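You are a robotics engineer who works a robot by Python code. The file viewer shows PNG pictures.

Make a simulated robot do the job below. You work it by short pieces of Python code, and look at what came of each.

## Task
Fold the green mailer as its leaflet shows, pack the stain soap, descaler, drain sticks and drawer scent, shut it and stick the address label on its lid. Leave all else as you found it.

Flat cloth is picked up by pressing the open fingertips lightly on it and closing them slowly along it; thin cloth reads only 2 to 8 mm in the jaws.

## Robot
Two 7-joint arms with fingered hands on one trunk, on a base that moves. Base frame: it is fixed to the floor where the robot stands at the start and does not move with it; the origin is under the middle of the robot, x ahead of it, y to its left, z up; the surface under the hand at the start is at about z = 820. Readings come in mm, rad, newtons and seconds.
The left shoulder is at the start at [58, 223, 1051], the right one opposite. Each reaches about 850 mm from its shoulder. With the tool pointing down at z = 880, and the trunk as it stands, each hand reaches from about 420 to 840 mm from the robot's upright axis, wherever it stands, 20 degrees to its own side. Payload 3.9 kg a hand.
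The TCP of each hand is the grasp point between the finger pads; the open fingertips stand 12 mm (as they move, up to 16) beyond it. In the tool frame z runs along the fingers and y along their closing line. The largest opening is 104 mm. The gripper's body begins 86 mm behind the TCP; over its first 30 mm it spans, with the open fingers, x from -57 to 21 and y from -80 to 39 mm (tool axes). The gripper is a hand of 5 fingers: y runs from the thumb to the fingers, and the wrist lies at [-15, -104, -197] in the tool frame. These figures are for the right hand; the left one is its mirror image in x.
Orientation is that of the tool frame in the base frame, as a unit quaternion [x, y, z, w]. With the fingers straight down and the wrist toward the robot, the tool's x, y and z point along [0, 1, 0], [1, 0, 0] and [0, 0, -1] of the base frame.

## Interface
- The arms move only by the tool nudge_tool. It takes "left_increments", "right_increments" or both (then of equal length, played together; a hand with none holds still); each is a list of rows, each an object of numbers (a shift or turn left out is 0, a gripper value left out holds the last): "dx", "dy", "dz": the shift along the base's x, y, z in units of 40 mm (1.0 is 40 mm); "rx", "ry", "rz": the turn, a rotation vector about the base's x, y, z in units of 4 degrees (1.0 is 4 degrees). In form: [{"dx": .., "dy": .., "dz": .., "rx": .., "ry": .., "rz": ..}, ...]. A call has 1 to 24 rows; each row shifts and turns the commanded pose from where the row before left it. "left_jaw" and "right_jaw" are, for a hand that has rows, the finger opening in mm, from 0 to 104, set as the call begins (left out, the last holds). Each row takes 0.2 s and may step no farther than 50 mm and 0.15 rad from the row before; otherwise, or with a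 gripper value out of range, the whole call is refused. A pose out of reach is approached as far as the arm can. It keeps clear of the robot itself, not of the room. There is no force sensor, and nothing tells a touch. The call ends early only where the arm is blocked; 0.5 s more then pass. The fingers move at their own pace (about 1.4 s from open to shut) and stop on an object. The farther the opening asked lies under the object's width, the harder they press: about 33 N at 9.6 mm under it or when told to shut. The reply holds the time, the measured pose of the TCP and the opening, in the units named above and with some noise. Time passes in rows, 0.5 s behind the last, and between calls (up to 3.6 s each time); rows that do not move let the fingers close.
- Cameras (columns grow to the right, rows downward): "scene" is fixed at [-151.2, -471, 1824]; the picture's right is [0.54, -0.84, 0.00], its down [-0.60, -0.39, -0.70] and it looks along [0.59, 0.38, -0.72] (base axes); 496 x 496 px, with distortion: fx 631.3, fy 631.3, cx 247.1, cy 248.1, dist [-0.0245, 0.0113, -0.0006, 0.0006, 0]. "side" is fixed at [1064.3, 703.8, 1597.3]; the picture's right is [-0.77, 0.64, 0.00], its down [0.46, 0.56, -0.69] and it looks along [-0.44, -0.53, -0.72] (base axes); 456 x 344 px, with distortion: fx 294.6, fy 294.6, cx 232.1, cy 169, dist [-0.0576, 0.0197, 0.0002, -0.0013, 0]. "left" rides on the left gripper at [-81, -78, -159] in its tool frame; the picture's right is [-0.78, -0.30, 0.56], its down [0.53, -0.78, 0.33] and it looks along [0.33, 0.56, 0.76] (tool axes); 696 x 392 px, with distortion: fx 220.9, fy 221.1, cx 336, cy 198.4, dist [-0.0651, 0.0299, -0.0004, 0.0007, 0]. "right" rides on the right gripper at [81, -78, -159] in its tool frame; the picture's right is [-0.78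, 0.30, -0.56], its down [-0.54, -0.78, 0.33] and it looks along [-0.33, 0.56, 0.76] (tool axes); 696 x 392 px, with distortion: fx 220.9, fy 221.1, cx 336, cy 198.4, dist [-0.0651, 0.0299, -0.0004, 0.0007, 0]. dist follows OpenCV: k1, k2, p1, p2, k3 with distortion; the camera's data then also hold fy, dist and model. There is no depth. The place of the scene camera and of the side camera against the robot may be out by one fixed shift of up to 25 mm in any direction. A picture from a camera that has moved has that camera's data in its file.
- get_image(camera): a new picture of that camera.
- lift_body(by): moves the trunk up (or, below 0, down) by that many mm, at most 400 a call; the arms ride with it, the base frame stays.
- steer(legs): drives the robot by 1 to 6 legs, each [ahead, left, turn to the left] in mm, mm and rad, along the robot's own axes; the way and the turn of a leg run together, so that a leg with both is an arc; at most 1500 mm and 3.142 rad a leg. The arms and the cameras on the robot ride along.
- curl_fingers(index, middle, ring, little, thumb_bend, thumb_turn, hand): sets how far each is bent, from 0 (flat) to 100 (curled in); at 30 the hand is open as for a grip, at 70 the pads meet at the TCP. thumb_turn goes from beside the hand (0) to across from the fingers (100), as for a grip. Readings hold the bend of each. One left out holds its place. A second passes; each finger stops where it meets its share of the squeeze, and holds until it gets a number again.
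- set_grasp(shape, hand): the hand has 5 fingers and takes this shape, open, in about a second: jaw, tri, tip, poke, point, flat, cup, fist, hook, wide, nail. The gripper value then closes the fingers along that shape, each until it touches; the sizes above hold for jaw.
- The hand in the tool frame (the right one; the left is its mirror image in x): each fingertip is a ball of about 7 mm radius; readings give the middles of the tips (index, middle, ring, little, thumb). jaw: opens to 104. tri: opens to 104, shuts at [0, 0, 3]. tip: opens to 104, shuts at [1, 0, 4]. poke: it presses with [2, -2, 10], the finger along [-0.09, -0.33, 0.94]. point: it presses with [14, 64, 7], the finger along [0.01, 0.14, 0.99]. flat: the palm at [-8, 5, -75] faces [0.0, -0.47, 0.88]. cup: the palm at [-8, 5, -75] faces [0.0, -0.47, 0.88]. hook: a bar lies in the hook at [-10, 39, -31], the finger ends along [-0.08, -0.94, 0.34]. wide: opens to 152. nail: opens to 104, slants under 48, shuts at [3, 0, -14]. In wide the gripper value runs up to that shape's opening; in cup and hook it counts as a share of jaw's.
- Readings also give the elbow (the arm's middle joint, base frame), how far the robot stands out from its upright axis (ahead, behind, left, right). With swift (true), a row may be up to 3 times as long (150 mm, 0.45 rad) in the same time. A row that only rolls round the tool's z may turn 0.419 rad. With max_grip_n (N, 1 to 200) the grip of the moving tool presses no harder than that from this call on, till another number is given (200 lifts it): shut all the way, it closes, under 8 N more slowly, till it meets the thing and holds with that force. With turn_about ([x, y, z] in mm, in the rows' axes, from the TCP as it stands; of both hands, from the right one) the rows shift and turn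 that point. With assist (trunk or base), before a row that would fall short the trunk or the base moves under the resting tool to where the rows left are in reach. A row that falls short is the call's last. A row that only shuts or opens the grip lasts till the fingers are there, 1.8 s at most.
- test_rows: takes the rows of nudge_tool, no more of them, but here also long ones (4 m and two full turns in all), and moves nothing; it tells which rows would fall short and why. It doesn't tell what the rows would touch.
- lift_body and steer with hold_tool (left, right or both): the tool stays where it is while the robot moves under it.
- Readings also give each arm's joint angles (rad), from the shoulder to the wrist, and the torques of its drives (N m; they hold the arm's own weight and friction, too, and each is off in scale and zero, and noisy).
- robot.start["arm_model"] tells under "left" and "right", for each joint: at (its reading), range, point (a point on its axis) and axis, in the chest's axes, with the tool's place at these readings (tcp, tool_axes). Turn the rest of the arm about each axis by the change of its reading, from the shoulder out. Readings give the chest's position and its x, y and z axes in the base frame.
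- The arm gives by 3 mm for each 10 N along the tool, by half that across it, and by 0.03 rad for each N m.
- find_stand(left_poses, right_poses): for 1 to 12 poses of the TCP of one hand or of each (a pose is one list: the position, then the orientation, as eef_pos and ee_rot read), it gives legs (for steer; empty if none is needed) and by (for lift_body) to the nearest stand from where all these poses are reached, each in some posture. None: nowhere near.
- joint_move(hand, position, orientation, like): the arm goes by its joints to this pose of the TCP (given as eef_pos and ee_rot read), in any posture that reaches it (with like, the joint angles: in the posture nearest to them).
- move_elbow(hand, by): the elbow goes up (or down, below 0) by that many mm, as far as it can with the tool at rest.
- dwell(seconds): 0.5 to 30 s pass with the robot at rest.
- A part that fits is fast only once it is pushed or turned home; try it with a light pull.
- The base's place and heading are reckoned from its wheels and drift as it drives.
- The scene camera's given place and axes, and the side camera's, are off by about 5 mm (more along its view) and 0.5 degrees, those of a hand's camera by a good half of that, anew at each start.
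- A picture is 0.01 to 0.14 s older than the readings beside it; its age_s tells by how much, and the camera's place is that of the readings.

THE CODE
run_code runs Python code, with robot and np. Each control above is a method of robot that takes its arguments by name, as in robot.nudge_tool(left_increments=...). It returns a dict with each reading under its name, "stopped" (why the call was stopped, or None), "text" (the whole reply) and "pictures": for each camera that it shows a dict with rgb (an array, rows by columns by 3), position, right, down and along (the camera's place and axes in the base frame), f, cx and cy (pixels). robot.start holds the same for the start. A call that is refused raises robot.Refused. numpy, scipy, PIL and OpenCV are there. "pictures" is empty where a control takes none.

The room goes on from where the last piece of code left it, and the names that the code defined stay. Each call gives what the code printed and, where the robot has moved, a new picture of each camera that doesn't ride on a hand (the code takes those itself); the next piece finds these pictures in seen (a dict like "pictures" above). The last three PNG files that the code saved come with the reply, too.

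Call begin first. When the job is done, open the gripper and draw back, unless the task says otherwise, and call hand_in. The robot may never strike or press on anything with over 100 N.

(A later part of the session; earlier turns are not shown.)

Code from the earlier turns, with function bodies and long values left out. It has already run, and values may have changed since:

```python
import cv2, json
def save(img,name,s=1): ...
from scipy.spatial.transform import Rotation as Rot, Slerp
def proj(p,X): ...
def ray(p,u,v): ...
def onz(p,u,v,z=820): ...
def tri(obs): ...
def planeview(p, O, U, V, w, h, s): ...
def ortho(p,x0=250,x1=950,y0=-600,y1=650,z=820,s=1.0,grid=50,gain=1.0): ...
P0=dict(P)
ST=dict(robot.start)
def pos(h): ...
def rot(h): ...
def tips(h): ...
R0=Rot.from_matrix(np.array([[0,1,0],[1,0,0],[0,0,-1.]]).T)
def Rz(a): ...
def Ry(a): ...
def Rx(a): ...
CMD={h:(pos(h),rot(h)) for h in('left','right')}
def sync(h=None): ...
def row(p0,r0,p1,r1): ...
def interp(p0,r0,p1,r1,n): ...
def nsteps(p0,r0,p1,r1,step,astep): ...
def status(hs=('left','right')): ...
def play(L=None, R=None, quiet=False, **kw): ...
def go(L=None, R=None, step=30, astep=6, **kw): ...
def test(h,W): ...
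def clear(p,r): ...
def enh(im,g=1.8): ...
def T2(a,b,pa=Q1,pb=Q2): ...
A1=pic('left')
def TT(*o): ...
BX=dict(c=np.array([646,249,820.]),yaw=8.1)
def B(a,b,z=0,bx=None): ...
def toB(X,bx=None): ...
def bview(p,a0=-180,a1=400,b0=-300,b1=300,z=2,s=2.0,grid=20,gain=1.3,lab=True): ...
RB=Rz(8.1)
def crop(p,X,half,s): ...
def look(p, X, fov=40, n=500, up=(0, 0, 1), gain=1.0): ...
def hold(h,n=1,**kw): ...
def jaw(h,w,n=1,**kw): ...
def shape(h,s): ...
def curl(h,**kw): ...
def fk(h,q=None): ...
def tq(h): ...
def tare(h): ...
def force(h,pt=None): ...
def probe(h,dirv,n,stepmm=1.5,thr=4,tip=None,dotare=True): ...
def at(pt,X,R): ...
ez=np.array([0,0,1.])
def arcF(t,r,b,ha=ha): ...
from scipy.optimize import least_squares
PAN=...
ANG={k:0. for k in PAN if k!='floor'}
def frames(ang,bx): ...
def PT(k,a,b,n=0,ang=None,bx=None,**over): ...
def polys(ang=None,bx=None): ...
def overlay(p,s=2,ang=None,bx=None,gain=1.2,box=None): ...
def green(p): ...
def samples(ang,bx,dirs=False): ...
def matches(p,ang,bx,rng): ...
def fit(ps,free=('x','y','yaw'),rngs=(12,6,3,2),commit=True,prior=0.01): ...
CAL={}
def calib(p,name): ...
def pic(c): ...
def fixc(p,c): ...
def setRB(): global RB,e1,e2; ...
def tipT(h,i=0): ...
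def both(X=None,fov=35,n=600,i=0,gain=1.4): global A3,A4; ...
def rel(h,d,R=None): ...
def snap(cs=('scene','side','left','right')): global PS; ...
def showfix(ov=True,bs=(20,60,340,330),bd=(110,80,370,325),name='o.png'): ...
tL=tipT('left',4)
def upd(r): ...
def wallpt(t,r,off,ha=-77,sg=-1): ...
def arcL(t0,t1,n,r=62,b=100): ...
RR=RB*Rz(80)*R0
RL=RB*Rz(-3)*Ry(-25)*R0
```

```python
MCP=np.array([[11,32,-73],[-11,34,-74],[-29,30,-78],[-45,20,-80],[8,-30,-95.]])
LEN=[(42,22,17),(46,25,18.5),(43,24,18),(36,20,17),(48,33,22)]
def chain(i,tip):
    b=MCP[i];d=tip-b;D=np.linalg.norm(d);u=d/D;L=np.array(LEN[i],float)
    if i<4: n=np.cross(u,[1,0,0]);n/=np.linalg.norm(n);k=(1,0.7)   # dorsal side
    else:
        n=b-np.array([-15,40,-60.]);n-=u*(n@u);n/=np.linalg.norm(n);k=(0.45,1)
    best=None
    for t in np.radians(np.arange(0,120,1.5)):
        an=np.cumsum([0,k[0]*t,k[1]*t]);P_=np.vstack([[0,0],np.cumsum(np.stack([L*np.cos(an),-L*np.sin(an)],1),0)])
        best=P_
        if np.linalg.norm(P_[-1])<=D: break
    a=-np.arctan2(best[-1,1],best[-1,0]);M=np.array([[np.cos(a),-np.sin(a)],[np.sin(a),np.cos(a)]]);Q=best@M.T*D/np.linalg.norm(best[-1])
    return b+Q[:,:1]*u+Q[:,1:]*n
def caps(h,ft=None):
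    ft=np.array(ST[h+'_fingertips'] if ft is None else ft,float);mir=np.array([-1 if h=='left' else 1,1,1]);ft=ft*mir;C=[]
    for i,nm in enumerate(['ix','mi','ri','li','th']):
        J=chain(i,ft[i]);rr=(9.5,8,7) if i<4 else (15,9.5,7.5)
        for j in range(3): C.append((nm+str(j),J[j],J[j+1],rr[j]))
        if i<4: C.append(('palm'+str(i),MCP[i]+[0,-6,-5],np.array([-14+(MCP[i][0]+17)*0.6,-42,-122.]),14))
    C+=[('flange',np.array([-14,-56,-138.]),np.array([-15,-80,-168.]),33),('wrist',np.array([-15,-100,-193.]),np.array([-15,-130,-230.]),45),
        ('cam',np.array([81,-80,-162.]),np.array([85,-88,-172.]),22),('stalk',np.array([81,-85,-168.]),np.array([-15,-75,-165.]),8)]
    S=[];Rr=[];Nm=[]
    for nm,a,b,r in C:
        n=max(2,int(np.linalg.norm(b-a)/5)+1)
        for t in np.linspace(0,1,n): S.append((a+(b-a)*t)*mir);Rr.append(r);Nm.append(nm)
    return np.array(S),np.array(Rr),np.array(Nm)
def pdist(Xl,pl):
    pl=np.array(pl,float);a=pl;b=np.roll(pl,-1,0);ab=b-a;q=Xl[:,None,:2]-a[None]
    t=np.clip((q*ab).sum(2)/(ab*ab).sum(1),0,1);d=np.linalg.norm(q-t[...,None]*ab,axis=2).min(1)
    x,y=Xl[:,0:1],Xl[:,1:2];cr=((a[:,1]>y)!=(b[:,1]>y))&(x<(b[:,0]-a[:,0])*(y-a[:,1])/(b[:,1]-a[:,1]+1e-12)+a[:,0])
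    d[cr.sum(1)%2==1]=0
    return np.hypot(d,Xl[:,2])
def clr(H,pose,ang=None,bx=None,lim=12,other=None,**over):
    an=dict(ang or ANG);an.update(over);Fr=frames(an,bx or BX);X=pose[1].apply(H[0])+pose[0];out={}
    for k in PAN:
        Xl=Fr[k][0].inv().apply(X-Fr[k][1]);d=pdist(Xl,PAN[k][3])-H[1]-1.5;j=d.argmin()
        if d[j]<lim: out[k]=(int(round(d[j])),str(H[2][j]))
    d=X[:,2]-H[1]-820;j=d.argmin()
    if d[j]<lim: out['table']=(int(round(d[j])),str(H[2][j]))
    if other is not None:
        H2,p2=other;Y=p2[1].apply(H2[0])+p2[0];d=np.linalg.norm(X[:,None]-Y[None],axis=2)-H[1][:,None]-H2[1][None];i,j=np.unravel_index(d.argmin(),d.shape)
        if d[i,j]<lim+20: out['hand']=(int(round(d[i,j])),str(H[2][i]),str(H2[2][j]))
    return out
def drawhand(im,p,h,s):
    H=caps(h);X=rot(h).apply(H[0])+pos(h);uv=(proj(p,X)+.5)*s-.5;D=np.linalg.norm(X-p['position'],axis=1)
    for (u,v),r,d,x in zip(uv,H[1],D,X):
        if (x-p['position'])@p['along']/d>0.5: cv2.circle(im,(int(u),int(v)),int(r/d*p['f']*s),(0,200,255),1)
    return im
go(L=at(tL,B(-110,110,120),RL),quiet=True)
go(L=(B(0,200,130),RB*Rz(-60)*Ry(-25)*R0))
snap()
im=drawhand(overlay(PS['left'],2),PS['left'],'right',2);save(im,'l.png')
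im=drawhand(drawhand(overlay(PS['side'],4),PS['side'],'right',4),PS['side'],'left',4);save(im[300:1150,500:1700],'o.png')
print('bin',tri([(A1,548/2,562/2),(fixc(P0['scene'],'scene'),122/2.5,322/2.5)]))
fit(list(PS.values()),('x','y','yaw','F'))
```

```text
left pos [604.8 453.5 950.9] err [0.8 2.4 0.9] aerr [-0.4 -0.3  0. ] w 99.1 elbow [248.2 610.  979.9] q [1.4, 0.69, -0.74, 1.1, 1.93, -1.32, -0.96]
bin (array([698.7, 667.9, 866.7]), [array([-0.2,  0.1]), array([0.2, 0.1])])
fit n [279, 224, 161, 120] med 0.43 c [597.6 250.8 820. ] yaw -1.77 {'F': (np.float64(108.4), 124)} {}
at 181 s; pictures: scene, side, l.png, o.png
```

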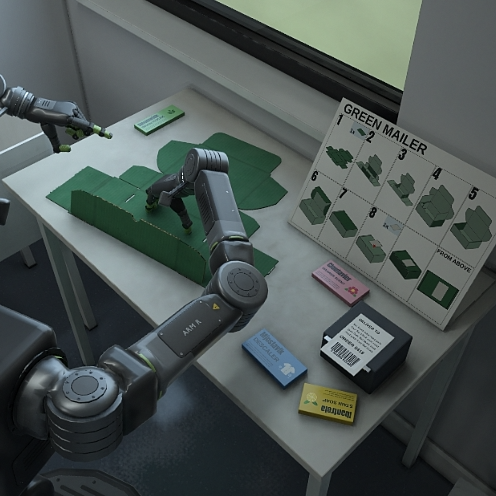

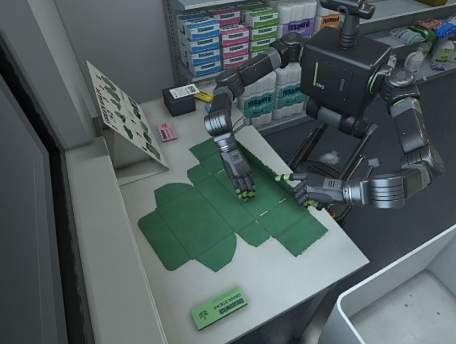

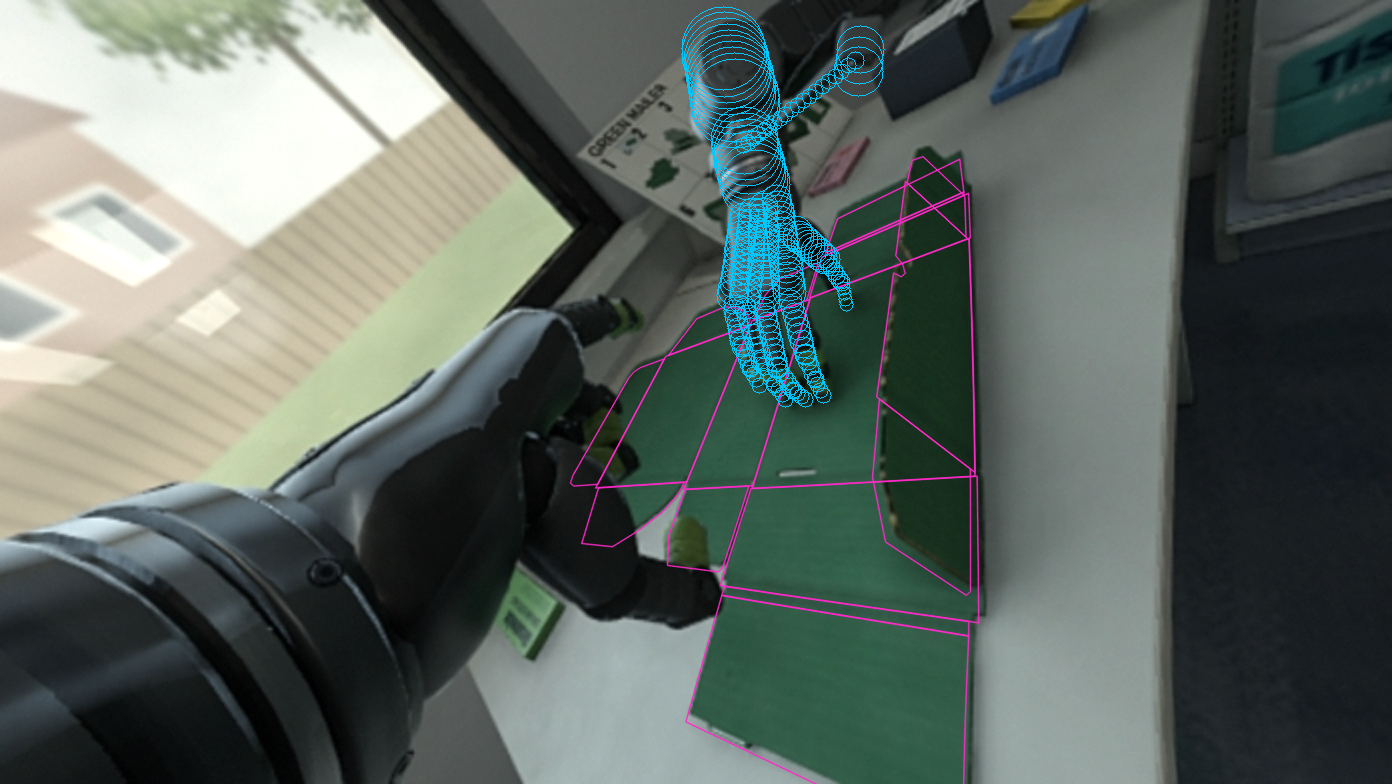

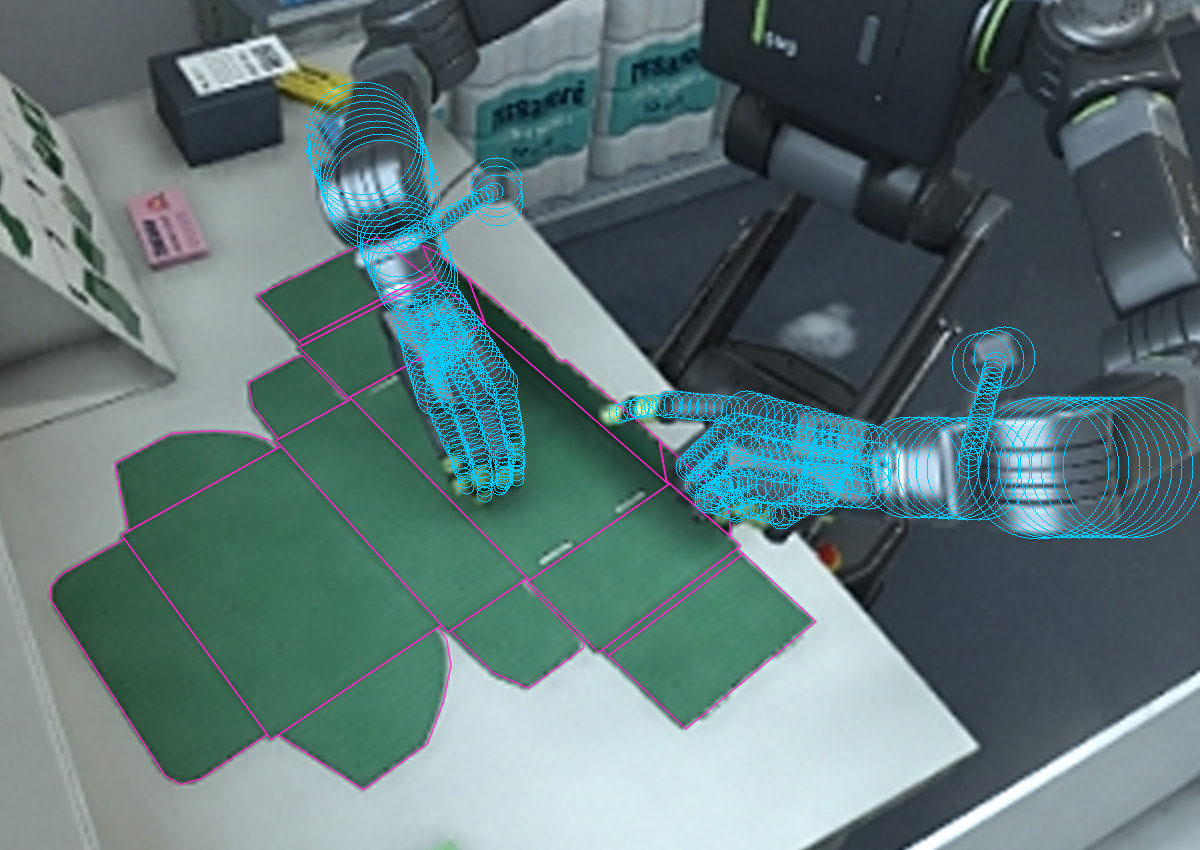

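```python
sd=PS['side']
for u,v in[(336,303),(345,291),(400,259),(455,227),(352,343)]: print((u,v),onz(sd,u,v,867))
go(L=(B(-40,300,200),RB*Rz(50)*Ry(-20)*R0))
p=pic('left');save(p['rgb'],'l.png',2)
save(ortho(p,-100,1000,300,1300,867,1.0),'o.png')
sc=PS['scene'];save(sc['rgb'][0:250,0:350],'s.png',4)
```

```text
(336, 303) [716.1 685.8 867. ]
(345, 291) [675.4 682.5 867. ]
(400, 259) [489.7 728.3 867. ]
(455, 227) [267.5 784.6 867. ]
(352, 343) [759.2 763.2 867. ]
left pos [ 568.5  554.2 1021.4] err [1.6 2.3 1.4] aerr [ 0.2 -0.3  0.4] w 99.1 elbow [ 248.6  622.3 1035.4] q [1.63, 0.74, -1.03, 1.73, 0.47, -1.91, 1.21]
at 188 s; pictures: scene, side, l.png, o.png, s.png
```

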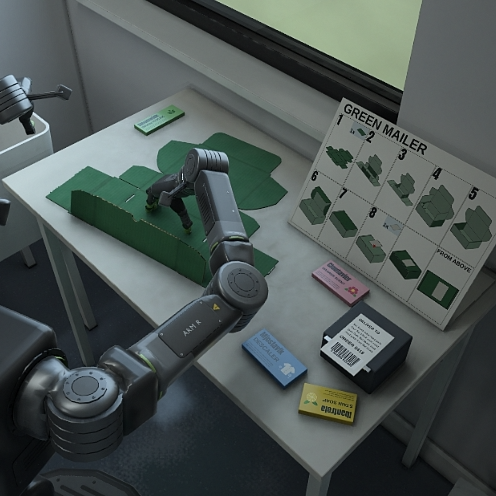

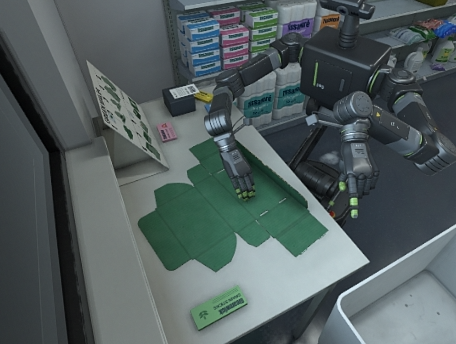

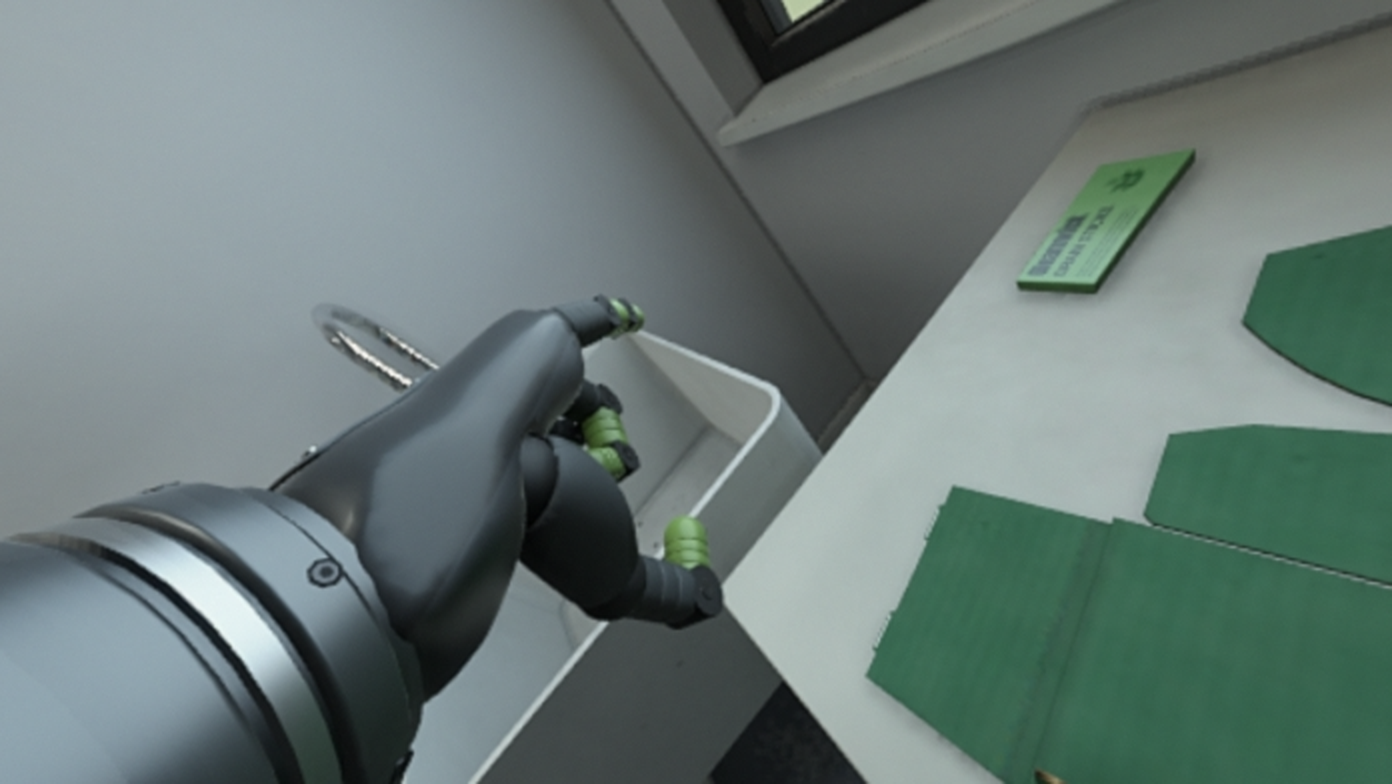

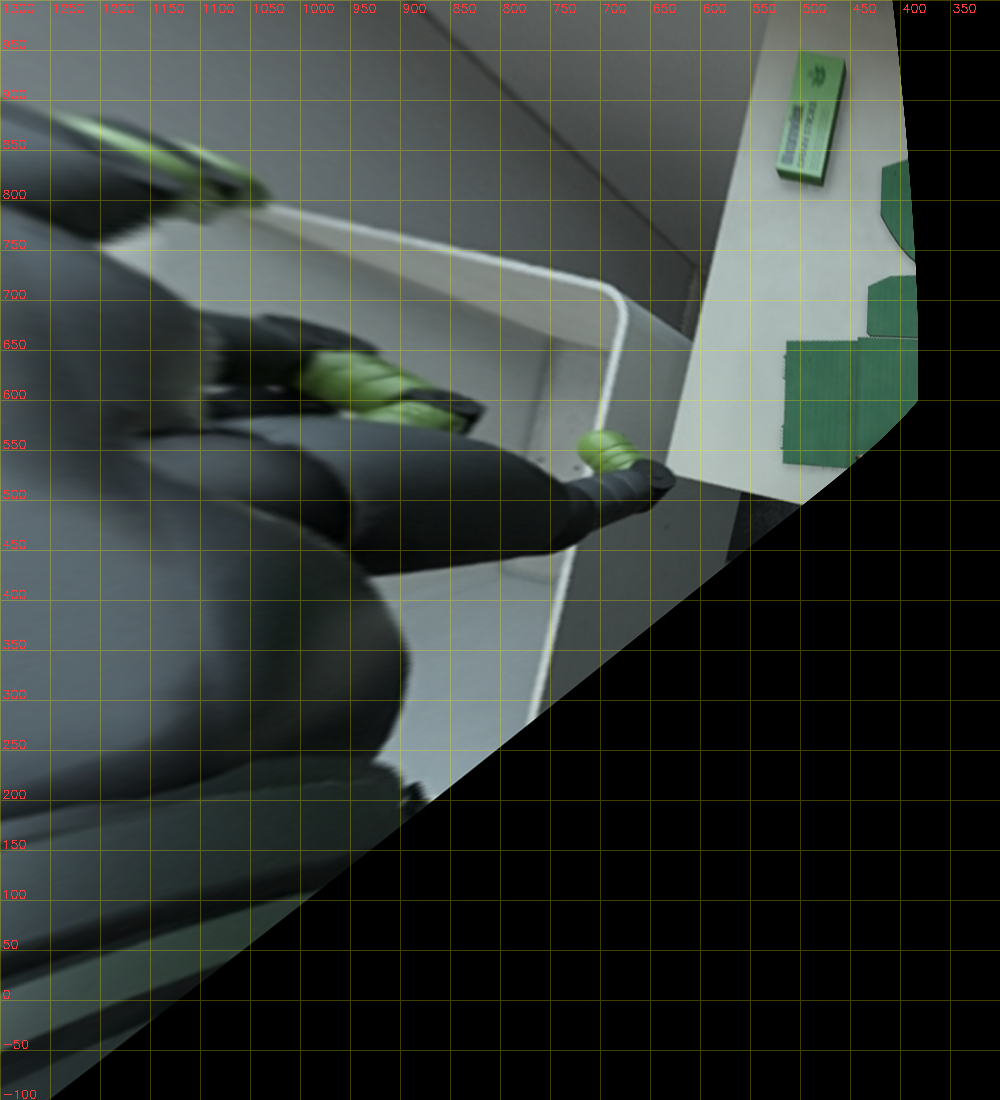

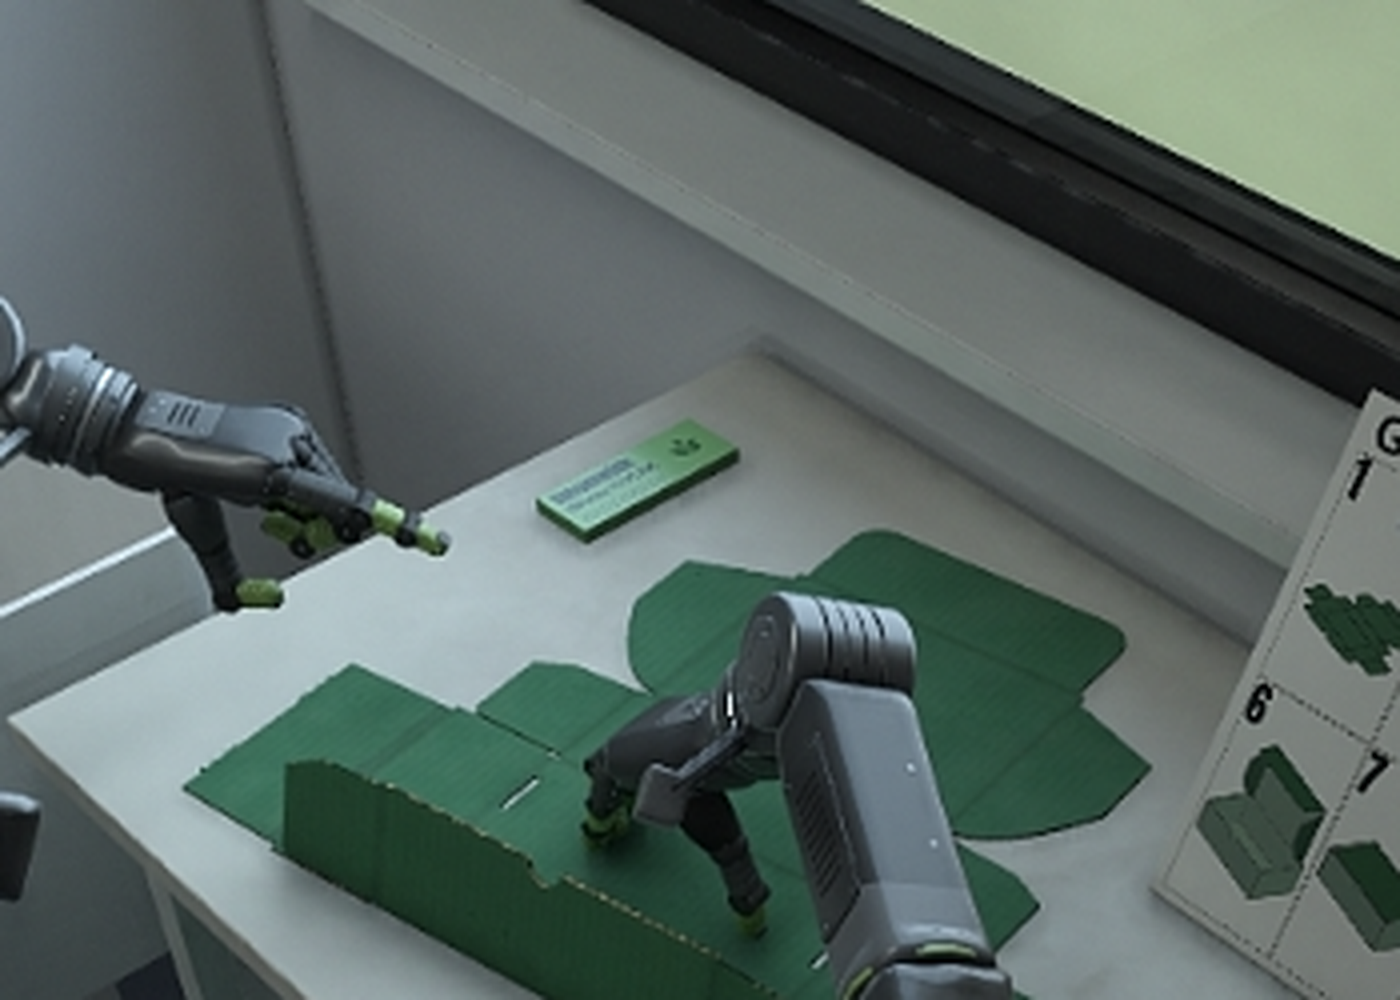

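```python
uT=np.array([0.974,-0.227,0]);vT=np.array([0.227,0.974,0]);OT=np.array([529,672,0.])
def line2(obs):
    A=[];b=[]
    for p_,u,v in obs:
        d=ray(p_,u,v);o=p_['position']-OT;n=np.array([d[2],-d@uT]);n/=np.linalg.norm(n);A.append(n);b.append(n@[o@uT,o[2]])
    return np.linalg.lstsq(np.array(A),np.array(b),rcond=None)[0]
print('sill bottom',line2([(sc,210,315/4),(p,450,95/2)]),'top',line2([(sc,210,283/4),(p,450,62/2)]),'table back',(onz(sc,270,545/4)-OT)@uT)
setRB();shape('left','point');iL=tipT('left');HL=caps('left');HR=caps('right')
RL=RB*Rz(-20)*Ry(5)*R0
def inF(t,r=62,b=85):
    a,z=wallpt(t,r,-9);return at(iL,B(a,b,z),RL)
for t in(112,90,64): print(t,clr(HL,inF(t),F=min(t,108),other=(HR,CMD['right'])))
go(L=at(iL,B(-40,90,130),RL),quiet=True);iL=tipT('left')
go(L=at(iL,B(-40,85,62),RL),step=15)
play(L=[inF(t) for t in np.linspace(110,64,10)])
ANG['F']=66;snap();fit(list(PS.values()),('x','y','yaw','F'))
play(L=[inF(t) for t in np.linspace(64,105,8)],quiet=True)
go(L=at(iL,B(-40,110,140),RL),quiet=True)
ANG['F']=90;snap();fit(list(PS.values()),('x','y','yaw','F'));setRB();showfix()
```

```text
sill bottom [575.7 909. ] top [552.3 954.3] table back 597.325231454464
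112 {'F': (-5, 'ix1')}
90 {'F': (-2, 'ix1')}
64 {'F': (0, 'ix2')}
left pos [509.5 374.3 889.8] err [1.8 1.1 2.9] aerr [-0.1 -0.3  0.3] w 95.8 elbow [238.4 619.3 972.9] q [1.38, 0.73, -0.95, 1.86, 1.14, -1.49, 0.46]
left pos [453.7 377.5 888.6] err [2.  2.6 2.5] aerr [-0.  -0.4  0.5] w 0.0 elbow [208.9 645.5 976.2] q [1.35, 0.85, -0.94, 2.08, 1.18, -1.51, 0.57]
fit n [251, 244, 154, 55] med 0.27 c [598.2 251.  820. ] yaw -1.82 {'F': (np.float64(70.7), 114)} {}
fit n [273, 240, 219, 61] med 0.31 c [597.9 250.5 820. ] yaw -1.86 {'F': (np.float64(85.0), 123)} {}
at 205 s; pictures: scene, side, o.png
```

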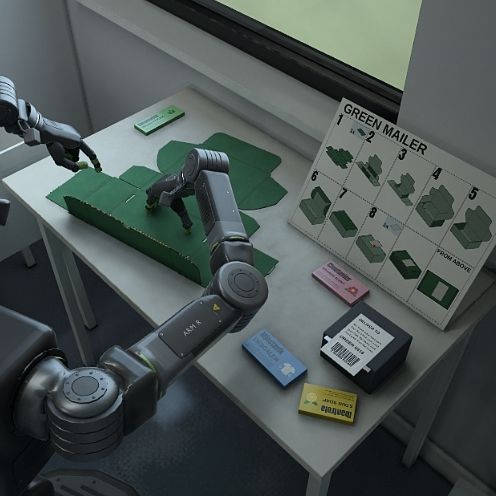

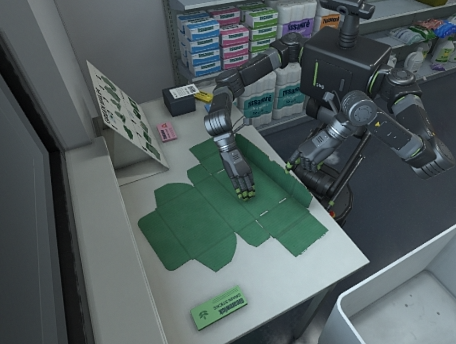

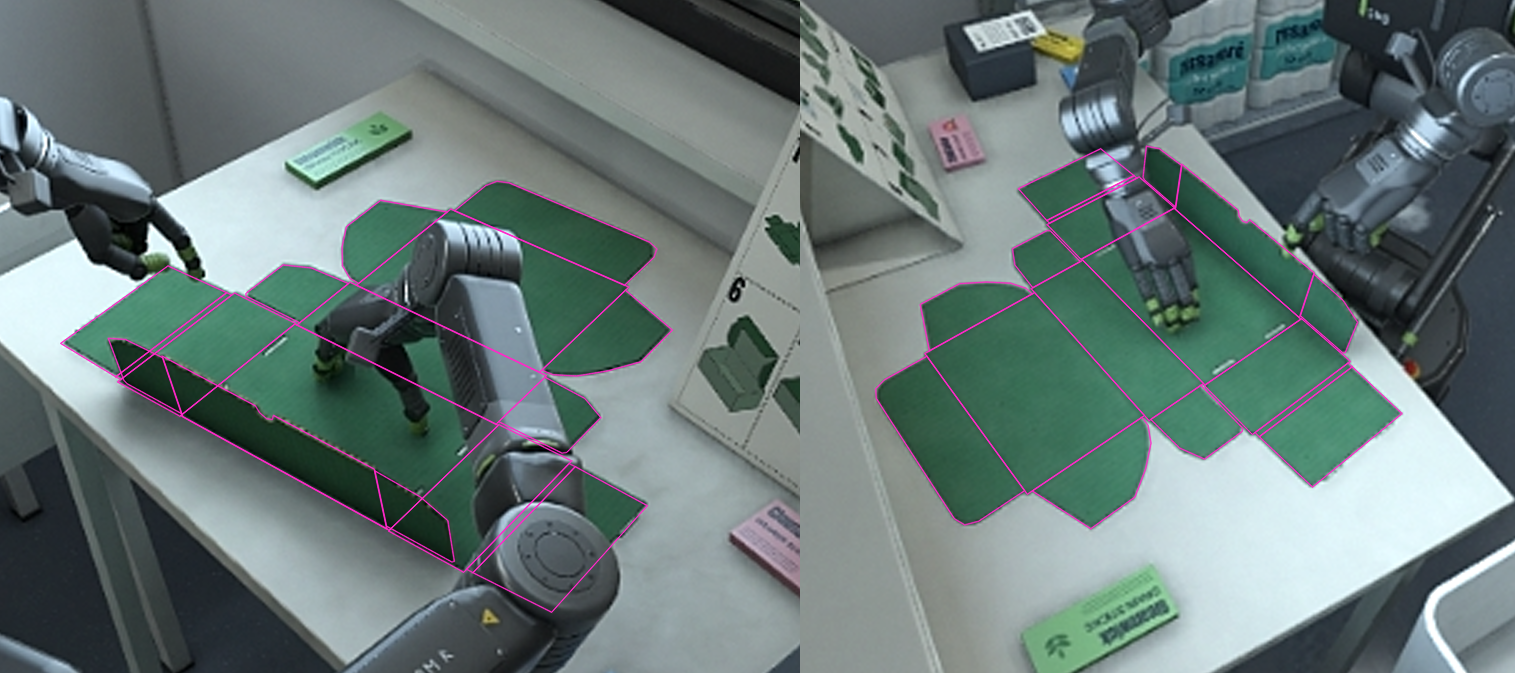

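```python
go(R=rel('right',ez*30),step=10,quiet=True)
go(R=rel('right',ez*100),quiet=True)
RH=Rz(7.8)
def robotpose(): return np.array(ST['robot x, y, heading'])
def RF(x,y,z):
    X,Y,h=robotpose();return np.array([X,Y,0])+Rz(np.degrees(h)).apply([x,y,z])
go(L=(RF(500,190,980),RH*Rz(-10)*Ry(-15)*R0),R=(RF(480,-130,980),RH*Rz(15)*Ry(-15)*R0))
def drive(x,y,hd):
    X,Y,h=robotpose();legs=[];dh=np.radians(hd)-h
    if abs(dh)>0.01: legs.append([0,0,float(dh)]);h+=dh
    d=Rz(-np.degrees(h)).apply([x-X,y-Y,0]);legs.append([float(d[0]),float(d[1]),0])
    r=upd(robot.steer(legs=legs));sync();print(robotpose(),np.degrees(robotpose()[2]),ST['stands out'])
drive(130,310,-8)
snap();print('hands only');fit([PS['left'],PS['right']],commit=False);print('fixed only');fit([PS['scene'],PS['side']],commit=False)
showfix()
```

```text
left pos [469.4 413.7 982.1] err [1.6 1.4 2.1] aerr [-0.1 -0.4  0.3] w 0.0 elbow [ 183.4  665.9 1001.5] q [1.41, 0.96, -0.83, 2.25, 0.95, -1.53, 0.91]
right pos [488.7  93.4 982.8] err [-2.7  0.8  2.8] aerr [0.2 0.2 0.1] w 98.8 elbow [ 337.2 -267.1 1052. ] q [1.68, 0.88, -1.13, 2.31, 0.99, -1.48, 1.09]
[131.5 308.   -0.1] -8.537071147449266 [568.0, 423.0, 558.0, 538.0]
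hands only
fit n [157, 223] med 0.93 c [598.2 247.5 820. ] yaw -2.18 {} {}
fixed only
fit n [270, 245] med 0.16 c [598.7 250.9 820. ] yaw -1.8 {} {}
at 216 s; pictures: scene, side, o.png
```

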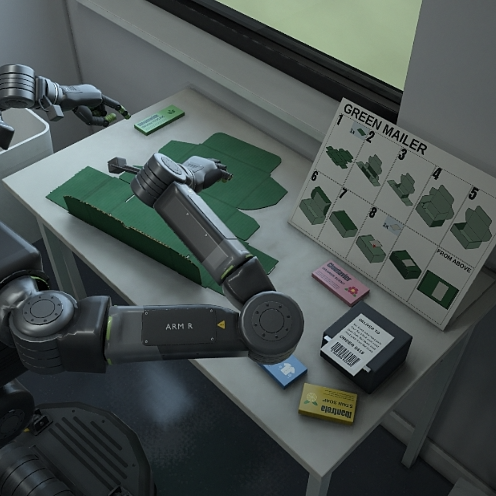

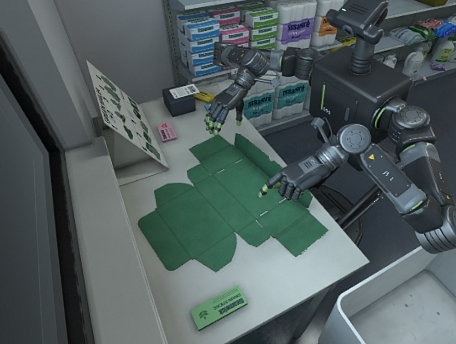

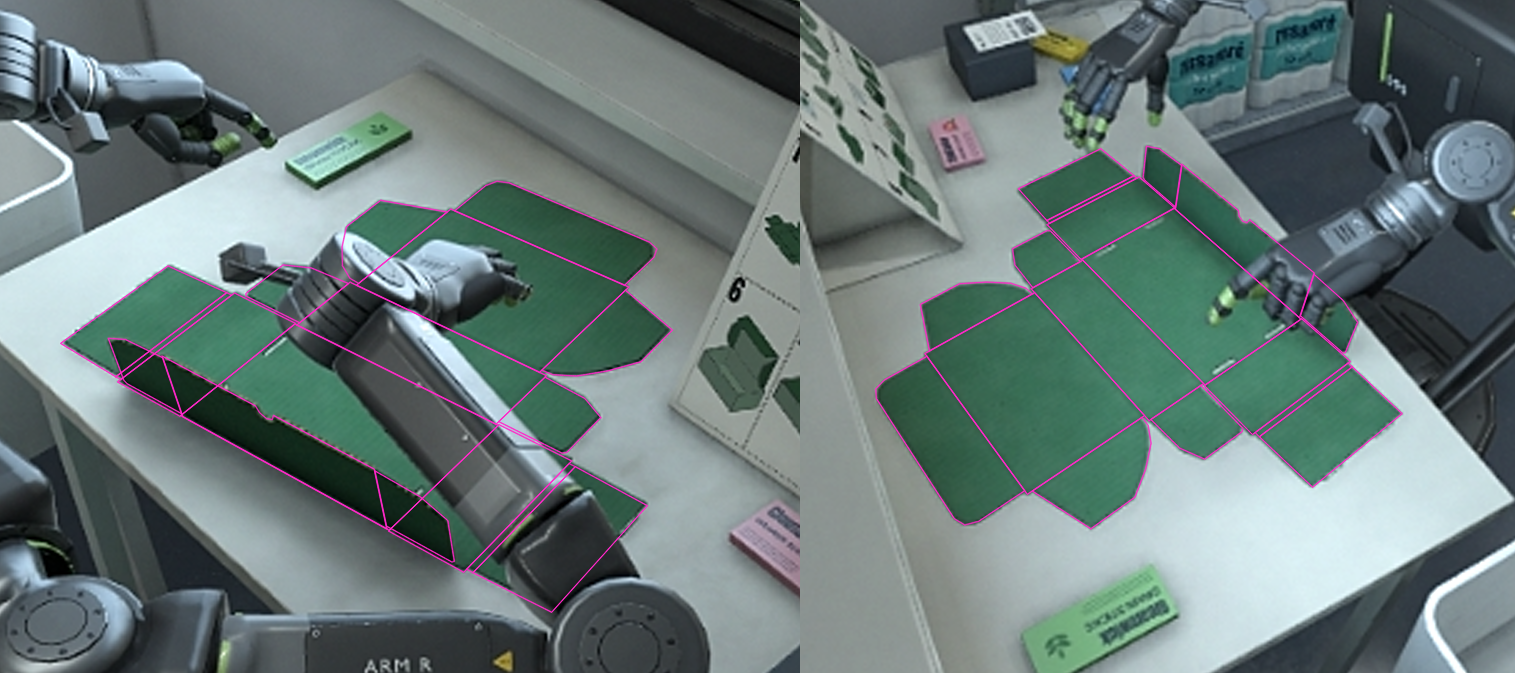

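```python
def rawpic(c):
    p=robot.get_image(camera=c)['pictures'][c];return p
VIEWS=[]
def grab():
    for c in('left','right'): VIEWS.append((c,rawpic(c)))
grab()
for (pl,rl),(pr,rr) in [((B(60,170,150),Rz(-30)*R0),(B(60,-170,150),Rz(30)*R0)),
   ((B(40,160,130),Rz(-75)*Ry(-15)*R0),(B(40,-160,130),Rz(70)*Ry(-15)*R0)),
   ((B(120,200,170),Rz(10)*Ry(-5)*R0),(B(80,-130,170),Rz(-10)*Ry(-5)*R0)),
   ((B(130,170,130),Rz(-45)*Ry(5)*R0),(B(80,-140,130),Rz(45)*Ry(5)*R0))]:
    go(L=(pl,rl),R=(pr,rr));hold(['left','right'],1);grab()
def adj(p,v):
    q=dict(p);M=np.array([p['right'],p['down'],p['along']]).T
    q['position']=p['position']+M@v[:3];M2=M@Rot.from_rotvec(np.radians(v[3:])).as_matrix()
    q['right'],q['down'],q['along']=M2.T;return q
def bundle(views,v0=None):
    v=np.zeros(15) if v0 is None else v0
    def bxx(v): b=dict(BX);b['c']=BX['c']+[v[12],v[13],0];b['yaw']=BX['yaw']+v[14];return b
    for rg in(8,4,3,2):
        M=[]
        for c,p in views:
            o=0 if c=='left' else 6;mm=matches(adj(p,v[o:o+6]),ANG,bxx(v),rg)
            if len(mm)>10: M.append((o,p,np.array([m[0] for m in mm]),np.array([m[1] for m in mm]),np.array([m[2] for m in mm])))
        def res(v):
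            X=samples(ANG,bxx(v));w=np.array([1/3]*3+[1/.3]*3)*3
            return np.concatenate([((proj(adj(p,v[o:o+6]),X[i])-q)*n).sum(1) for o,p,i,q,n in M]+[v[:6]*w,v[6:12]*w])
        o_=least_squares(res,v,loss='soft_l1',f_scale=0.7);v=o_.x
    print(np.round(v,2).tolist(),np.median(np.abs(o_.fun)),[len(m[2]) for m in M]);return v,bxx(v)
HV,bb=bundle(VIEWS)
```

```text
left pos [663.1 419.  969.3] err [-0.3  0.5 -0.7] aerr [ 0.1  0.1 -0.2] w 0.0 elbow [ 478.9  721.2 1009.2] q [1.49, 0.84, -0.86, 1.99, 1.22, -1.6, 0.6]
right pos [651.8  78.7 970. ] err [-0.6  0.1  0. ] aerr [0.1 0.2 0.1] w 98.8 elbow [ 363.4 -174.9 1049.7] q [1.68, 0.81, -1.12, 1.77, 1.44, -1.36, 0.28]
left pos [644.3 409.9 949.5] err [ 1.2  0.8 -0.5] aerr [-0.2  0.1  0. ] w 0.0 elbow [438.  755.7 962.5] q [1.2, 0.95, -0.65, 1.89, 1.74, -1.25, -0.37]
right pos [631.5  88.8 948.7] err [-1.2 -0.5 -1.3] aerr [-0.2 -0.   0. ] w 98.8 elbow [ 342.8 -188.9  998.8] q [1.44, 0.86, -0.94, 1.64, 1.94, -1.25, -0.66]
left pos [724.2 447.6 990.1] err [-0.1  1.1  0.1] aerr [-0.   0.   0.1] w 0.0 elbow [ 506.8  686.5 1030.5] q [1.6, 0.72, -0.97, 1.87, 0.85, -1.87, 1.13]
right pos [672.4 119.1 988.4] err [-1.2  1.1 -1.6] aerr [ 0.2  0.2 -0.3] w 98.8 elbow [ 412.  -122.7 1075.6] q [1.78, 0.59, -1.23, 1.84, 1.01, -1.66, 1.16]
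left pos [733.8 415.9 951.6] err [ 0.5 -0.3  1.6] aerr [-0.1  0.2 -0.1] w 0.0 elbow [ 500.8  686.1 1015.1] q [1.53, 0.72, -0.92, 1.58, 1.34, -1.53, 0.11]
right pos [671.  107.2 950.1] err [-2.3 -0.8  0.1] aerr [-0.1  0.1  0. ] w 98.8 elbow [ 399.  -139.5 1042.1] q [1.66, 0.65, -1.13, 1.57, 1.53, -1.41, -0.04]
code21:78: RuntimeWarning: invalid value encountered in cast
  q=np.clip(np.round((uv+n*o)*2).astype(int),0,[2*W-1,2*H-1]);ok&=sil[q[:,1],q[:,0]]==0
[1.6, 0.94, -0.19, -0.37, -0.16, 0.31, -4.0, 2.05, 0.37, -0.07, 0.03, -0.02, -2.4, -0.8, -0.24] 0.39395085596987306 [157, 238, 175, 166, 167, 138, 107, 135, 130, 160]
at 227 s; pictures: scene, side
```

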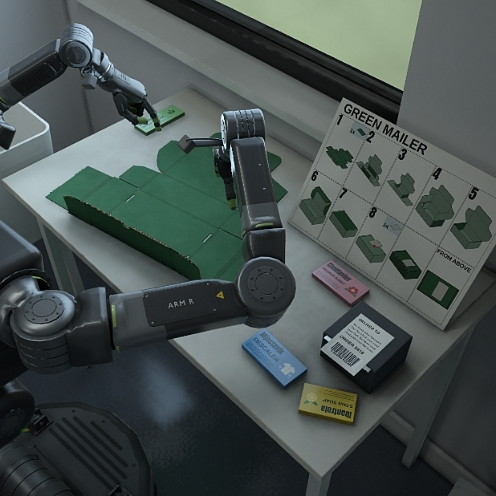

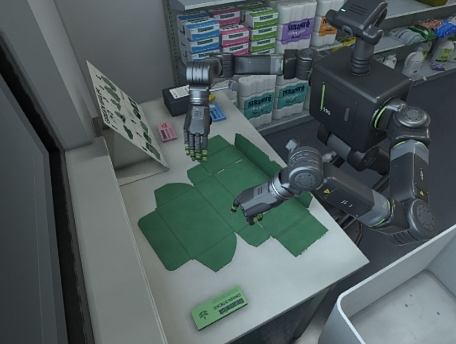

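```python
BX.update(bb);setRB()
def fixc(p,c):
    if c in('left','right'): o=0 if c=='left' else 6;return adj(p,HV[o:o+6])
    v=CAL[c];p=dict(p);R=Rot.from_rotvec(np.radians(v[3:]));p['position']=p['position']+v[:3]
    for k in('right','down','along'): p[k]=R.apply(p[k])
    return p
calib(rawpic('scene'),'scene');calib(rawpic('side'),'side')
shape('left','flat');hold('left',2);HL=caps('left');mL=tipT('left',1);print(ST['left_fingertips'])
RLf=RB*Rz(-80)*Ry(-22)*R0
for b,z in[(215,12),(150,12),(80,12)]:
    ps=at(mL,B(215,b,z),RLf);print(b,clr(HL,ps,lim=25),toB(ps[0]+ps[1].apply(np.array(ST['left_fingertips']))).tolist().__repr__()[:0],toB(ps[0]+ps[1].apply([15,-104,-197])))
print(toB(ps[0]+ps[1].apply(np.array(ST['left_fingertips']))))
print(test('left',[at(mL,B(215,215,100),RLf),at(mL,B(215,215,12),RLf),at(mL,B(215,80,12),RLf)])['text'])
RR=RB*Ry(-5)*R0
print(test('right',[(B(-82,35,130),RR),(B(-82,35,60),RR),(B(-70,35,200),RB*Ry(-5)*R0)])['text'])
```

```text
scene 203 [-1.59, 0.3, -17.25, -0.39, -0.05, 0.1] 0.19274465558560339
side 227 [0.89, -0.59, -3.25, 0.75, -0.01, -0.2] 0.18735665077273972
[[-11.9, 96.5, -24.3], [11.3, 106.4, -18.3], [32.1, 98.5, -23.9], [55.1, 76.9, -35.9], [-42.4, 55.5, -47.2]]
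215 {'table': (5, 'mi2')}  [173.1 473.7  98.9]
150 {'eKL': (15, 'th2'), 'DL': (2, 'mi2'), 'table': (5, 'mi2')}  [173.1 408.7  98.9]
80 {'K': (12, 'th2'), 'lid': (2, 'mi2'), 'eKL': (9, 'th2'), 'DL': (7, 'li2'), 'table': (5, 'mi2')}  [173.1 338.7  98.9]
[[190.2  87.2  13.9]
 [215.   80.   12. ]
 [233.8  92.9  14.2]
 [252.2 121.   17.3]
 [152.  127.8  19.7]]
every row is in reach
left fingertips at the last pose, as now bent (base frame): [[789.0, 331.0, 833.0], [813.0, 323.0, 832.0], [833.0, 335.0, 834.0], [852.0, 363.0, 837.0], [753.0, 372.0, 840.0]]
every row is in reach
right fingertips at the last pose, as now bent (base frame): [[584.0, 291.0, 1021.0], [583.0, 274.0, 1020.0], [583.0, 258.0, 1024.0], [579.0, 242.0, 1043.0], [467.0, 289.0, 1012.0]]
at 228 s; pictures: scene, side
```

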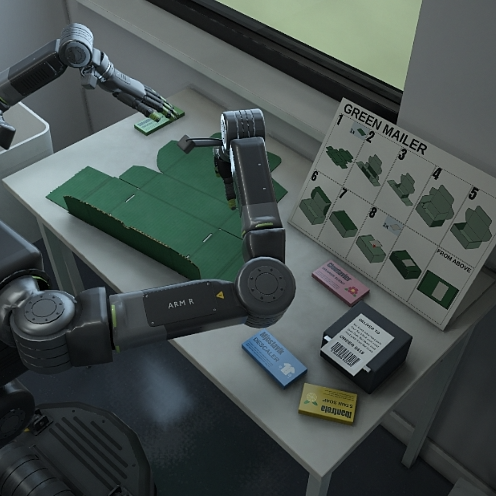

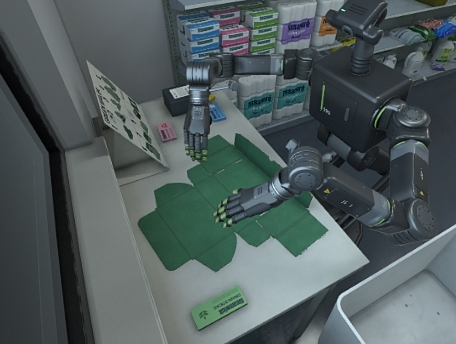

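```python
RLf=RB*Rz(-75)*Ry(-18)*R0
go(L=at(mL,B(185,200,70),RLf),R=(B(-82,35,130),RR),right_jaw=50)
go(R=(B(-82,35,60),RR),step=15)
jaw('right',0,3,max_grip_n=12);print(ST['right_grip_width'],toB(tips('right')))
go(R=(B(-80,35,130),RR),step=10)
go(R=(B(-76,35,200),RR),step=10);print(ST['right_grip_width'])
snap();showfix(False);save(PS['left']['rgb'],'l.png',2)
```

```text
left pos [754.7 535.4 839. ] err [-0.7  2.  -0.7] aerr [-0.1 -0.1 -0.1] w 95.9 elbow [436.  741.6 939.7] q [1.1, 0.9, -0.64, 1.22, 1.92, -1.35, -1.12]
right pos [513.3 287.5 950. ] err [-1.5 -0.2  0. ] aerr [0.  0.2 0.2] w 49.6 elbow [ 461.4  -19.8 1124.2] q [1.95, 0.23, -1.42, 2.23, 1.15, -1.82, 1.82]
right pos [511.8 288.3 879.6] err [-3.   0.6 -0.4] aerr [-0.1  0.1  0.2] w 49.6 elbow [ 465.   -13.  1104.3] q [1.89, 0.22, -1.64, 2.27, 0.98, -1.71, 1.92]
0.1 [[-79.2  41.5  55.2]
 [-78.8  24.1  56.1]
 [-77.4   8.1  60. ]
 [-83.4  -7.6  71.9]
 [-92.9  35.5  55.5]]
right pos [516.6 288.5 948.8] err [-0.2  0.9 -1.2] aerr [-0.1  0.3  0.2] w 0.1 elbow [ 456.2  -20.9 1143.3] q [2.0, 0.24, -1.48, 2.22, 1.17, -1.75, 1.83]
right pos [ 518.8  287.5 1019.3] err [-2.   0.  -0.7] aerr [0.  0.2 0.2] w 0.1 elbow [ 435.4  -24.1 1188.4] q [2.16, 0.26, -1.38, 2.12, 1.36, -1.74, 1.72]
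0.1
at 240 s; pictures: scene, side, o.png, l.png
```

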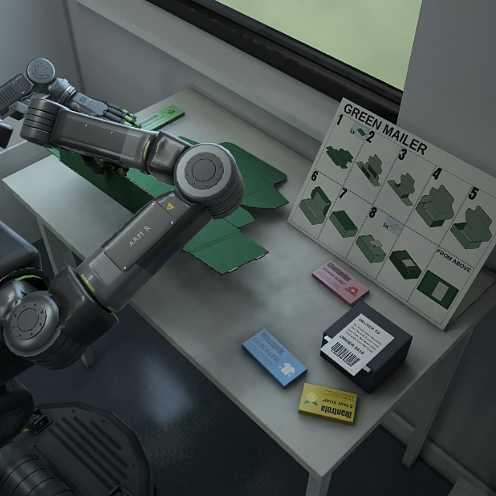

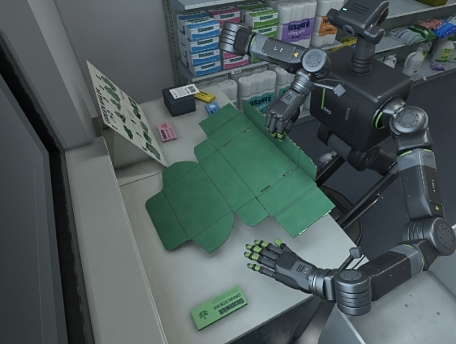

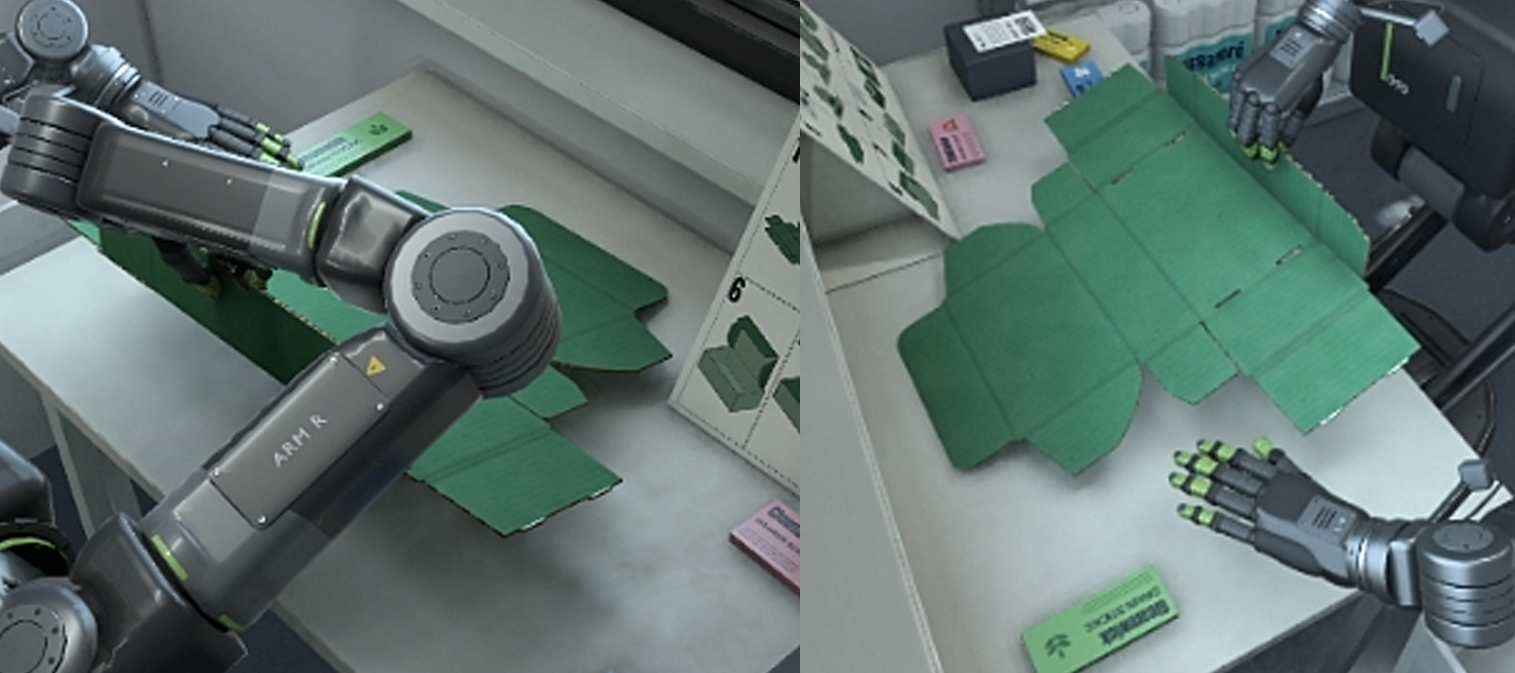

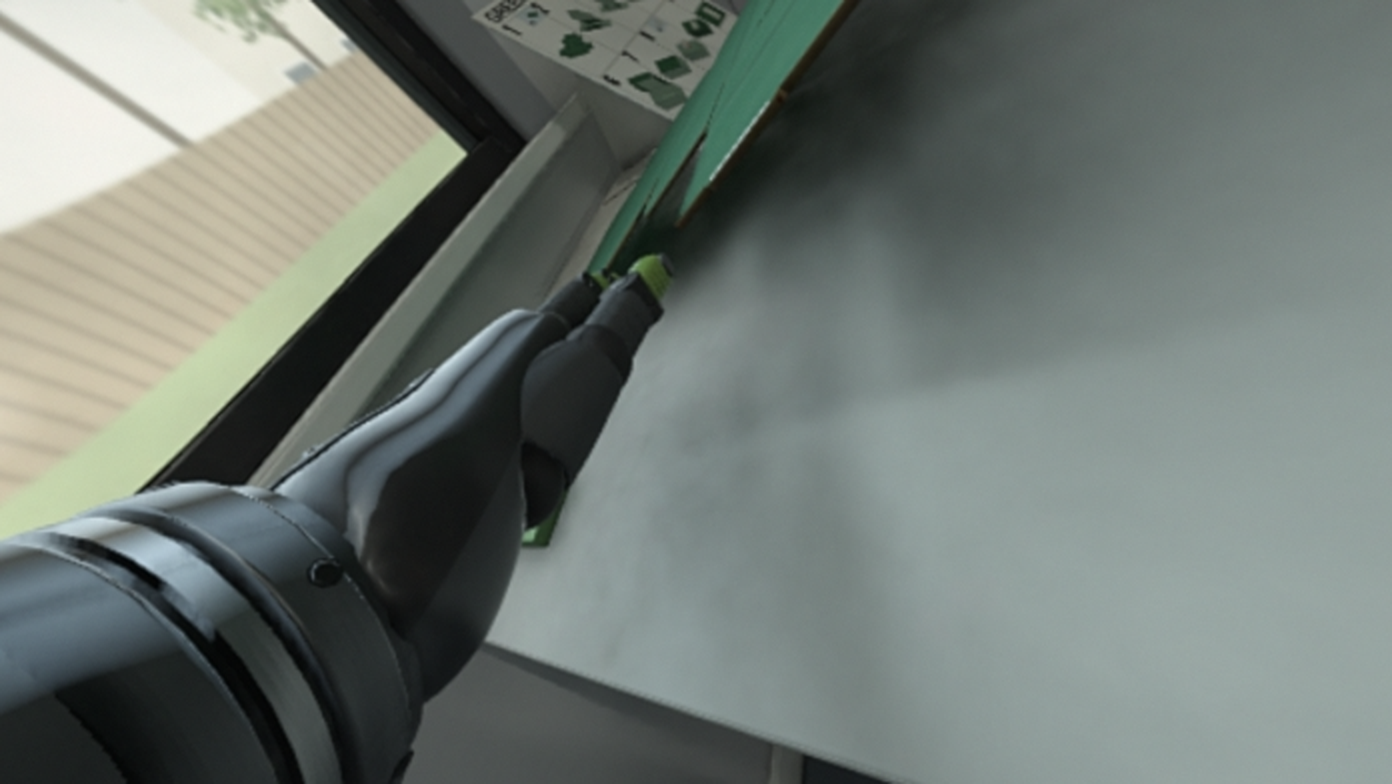

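```python
r=upd(robot.move_elbow(hand='left',by=60));status(['left'])
BX0=dict(BX)
BX['c']=B(-15,0,115);BX['pitch']=17.5;BX['roll']=0;ANG['F']=70
snap();fit([PS['scene'],PS['side'],PS['right']],('x','y','z','yaw','pitch','roll','F'),rngs=(16,12,8,4,3,2));showfix()
print(toB(PT('DL',222,179),BX0),toB(PT('DL',277,179),BX0),toB(PT('lid',156,110),BX0),toB(PT('eKL',138,190),BX0))
```

```text
left pos [755.  535.5 839.2] err [-0.4  2.1 -0.5] aerr [-0.1 -0.1 -0.1] w 95.9 elbow [435.8 763.7 998.4] q [1.4, 1.02, -1.2, 1.22, 2.27, -1.15, -1.24]
fit n [176, 222, 205] med 0.28 c [578.1 243.5 935.2] yaw -9.26 {'F': (np.float64(78.9), 66)} {'pitch': np.float64(17.6), 'roll': np.float64(1.4)}
[216.5 144.1  53.7] [268.5 137.6  37.1] [144.9  83.6  72.1] [138.5 165.   79.4]
at 242 s; pictures: scene, side, o.png
```

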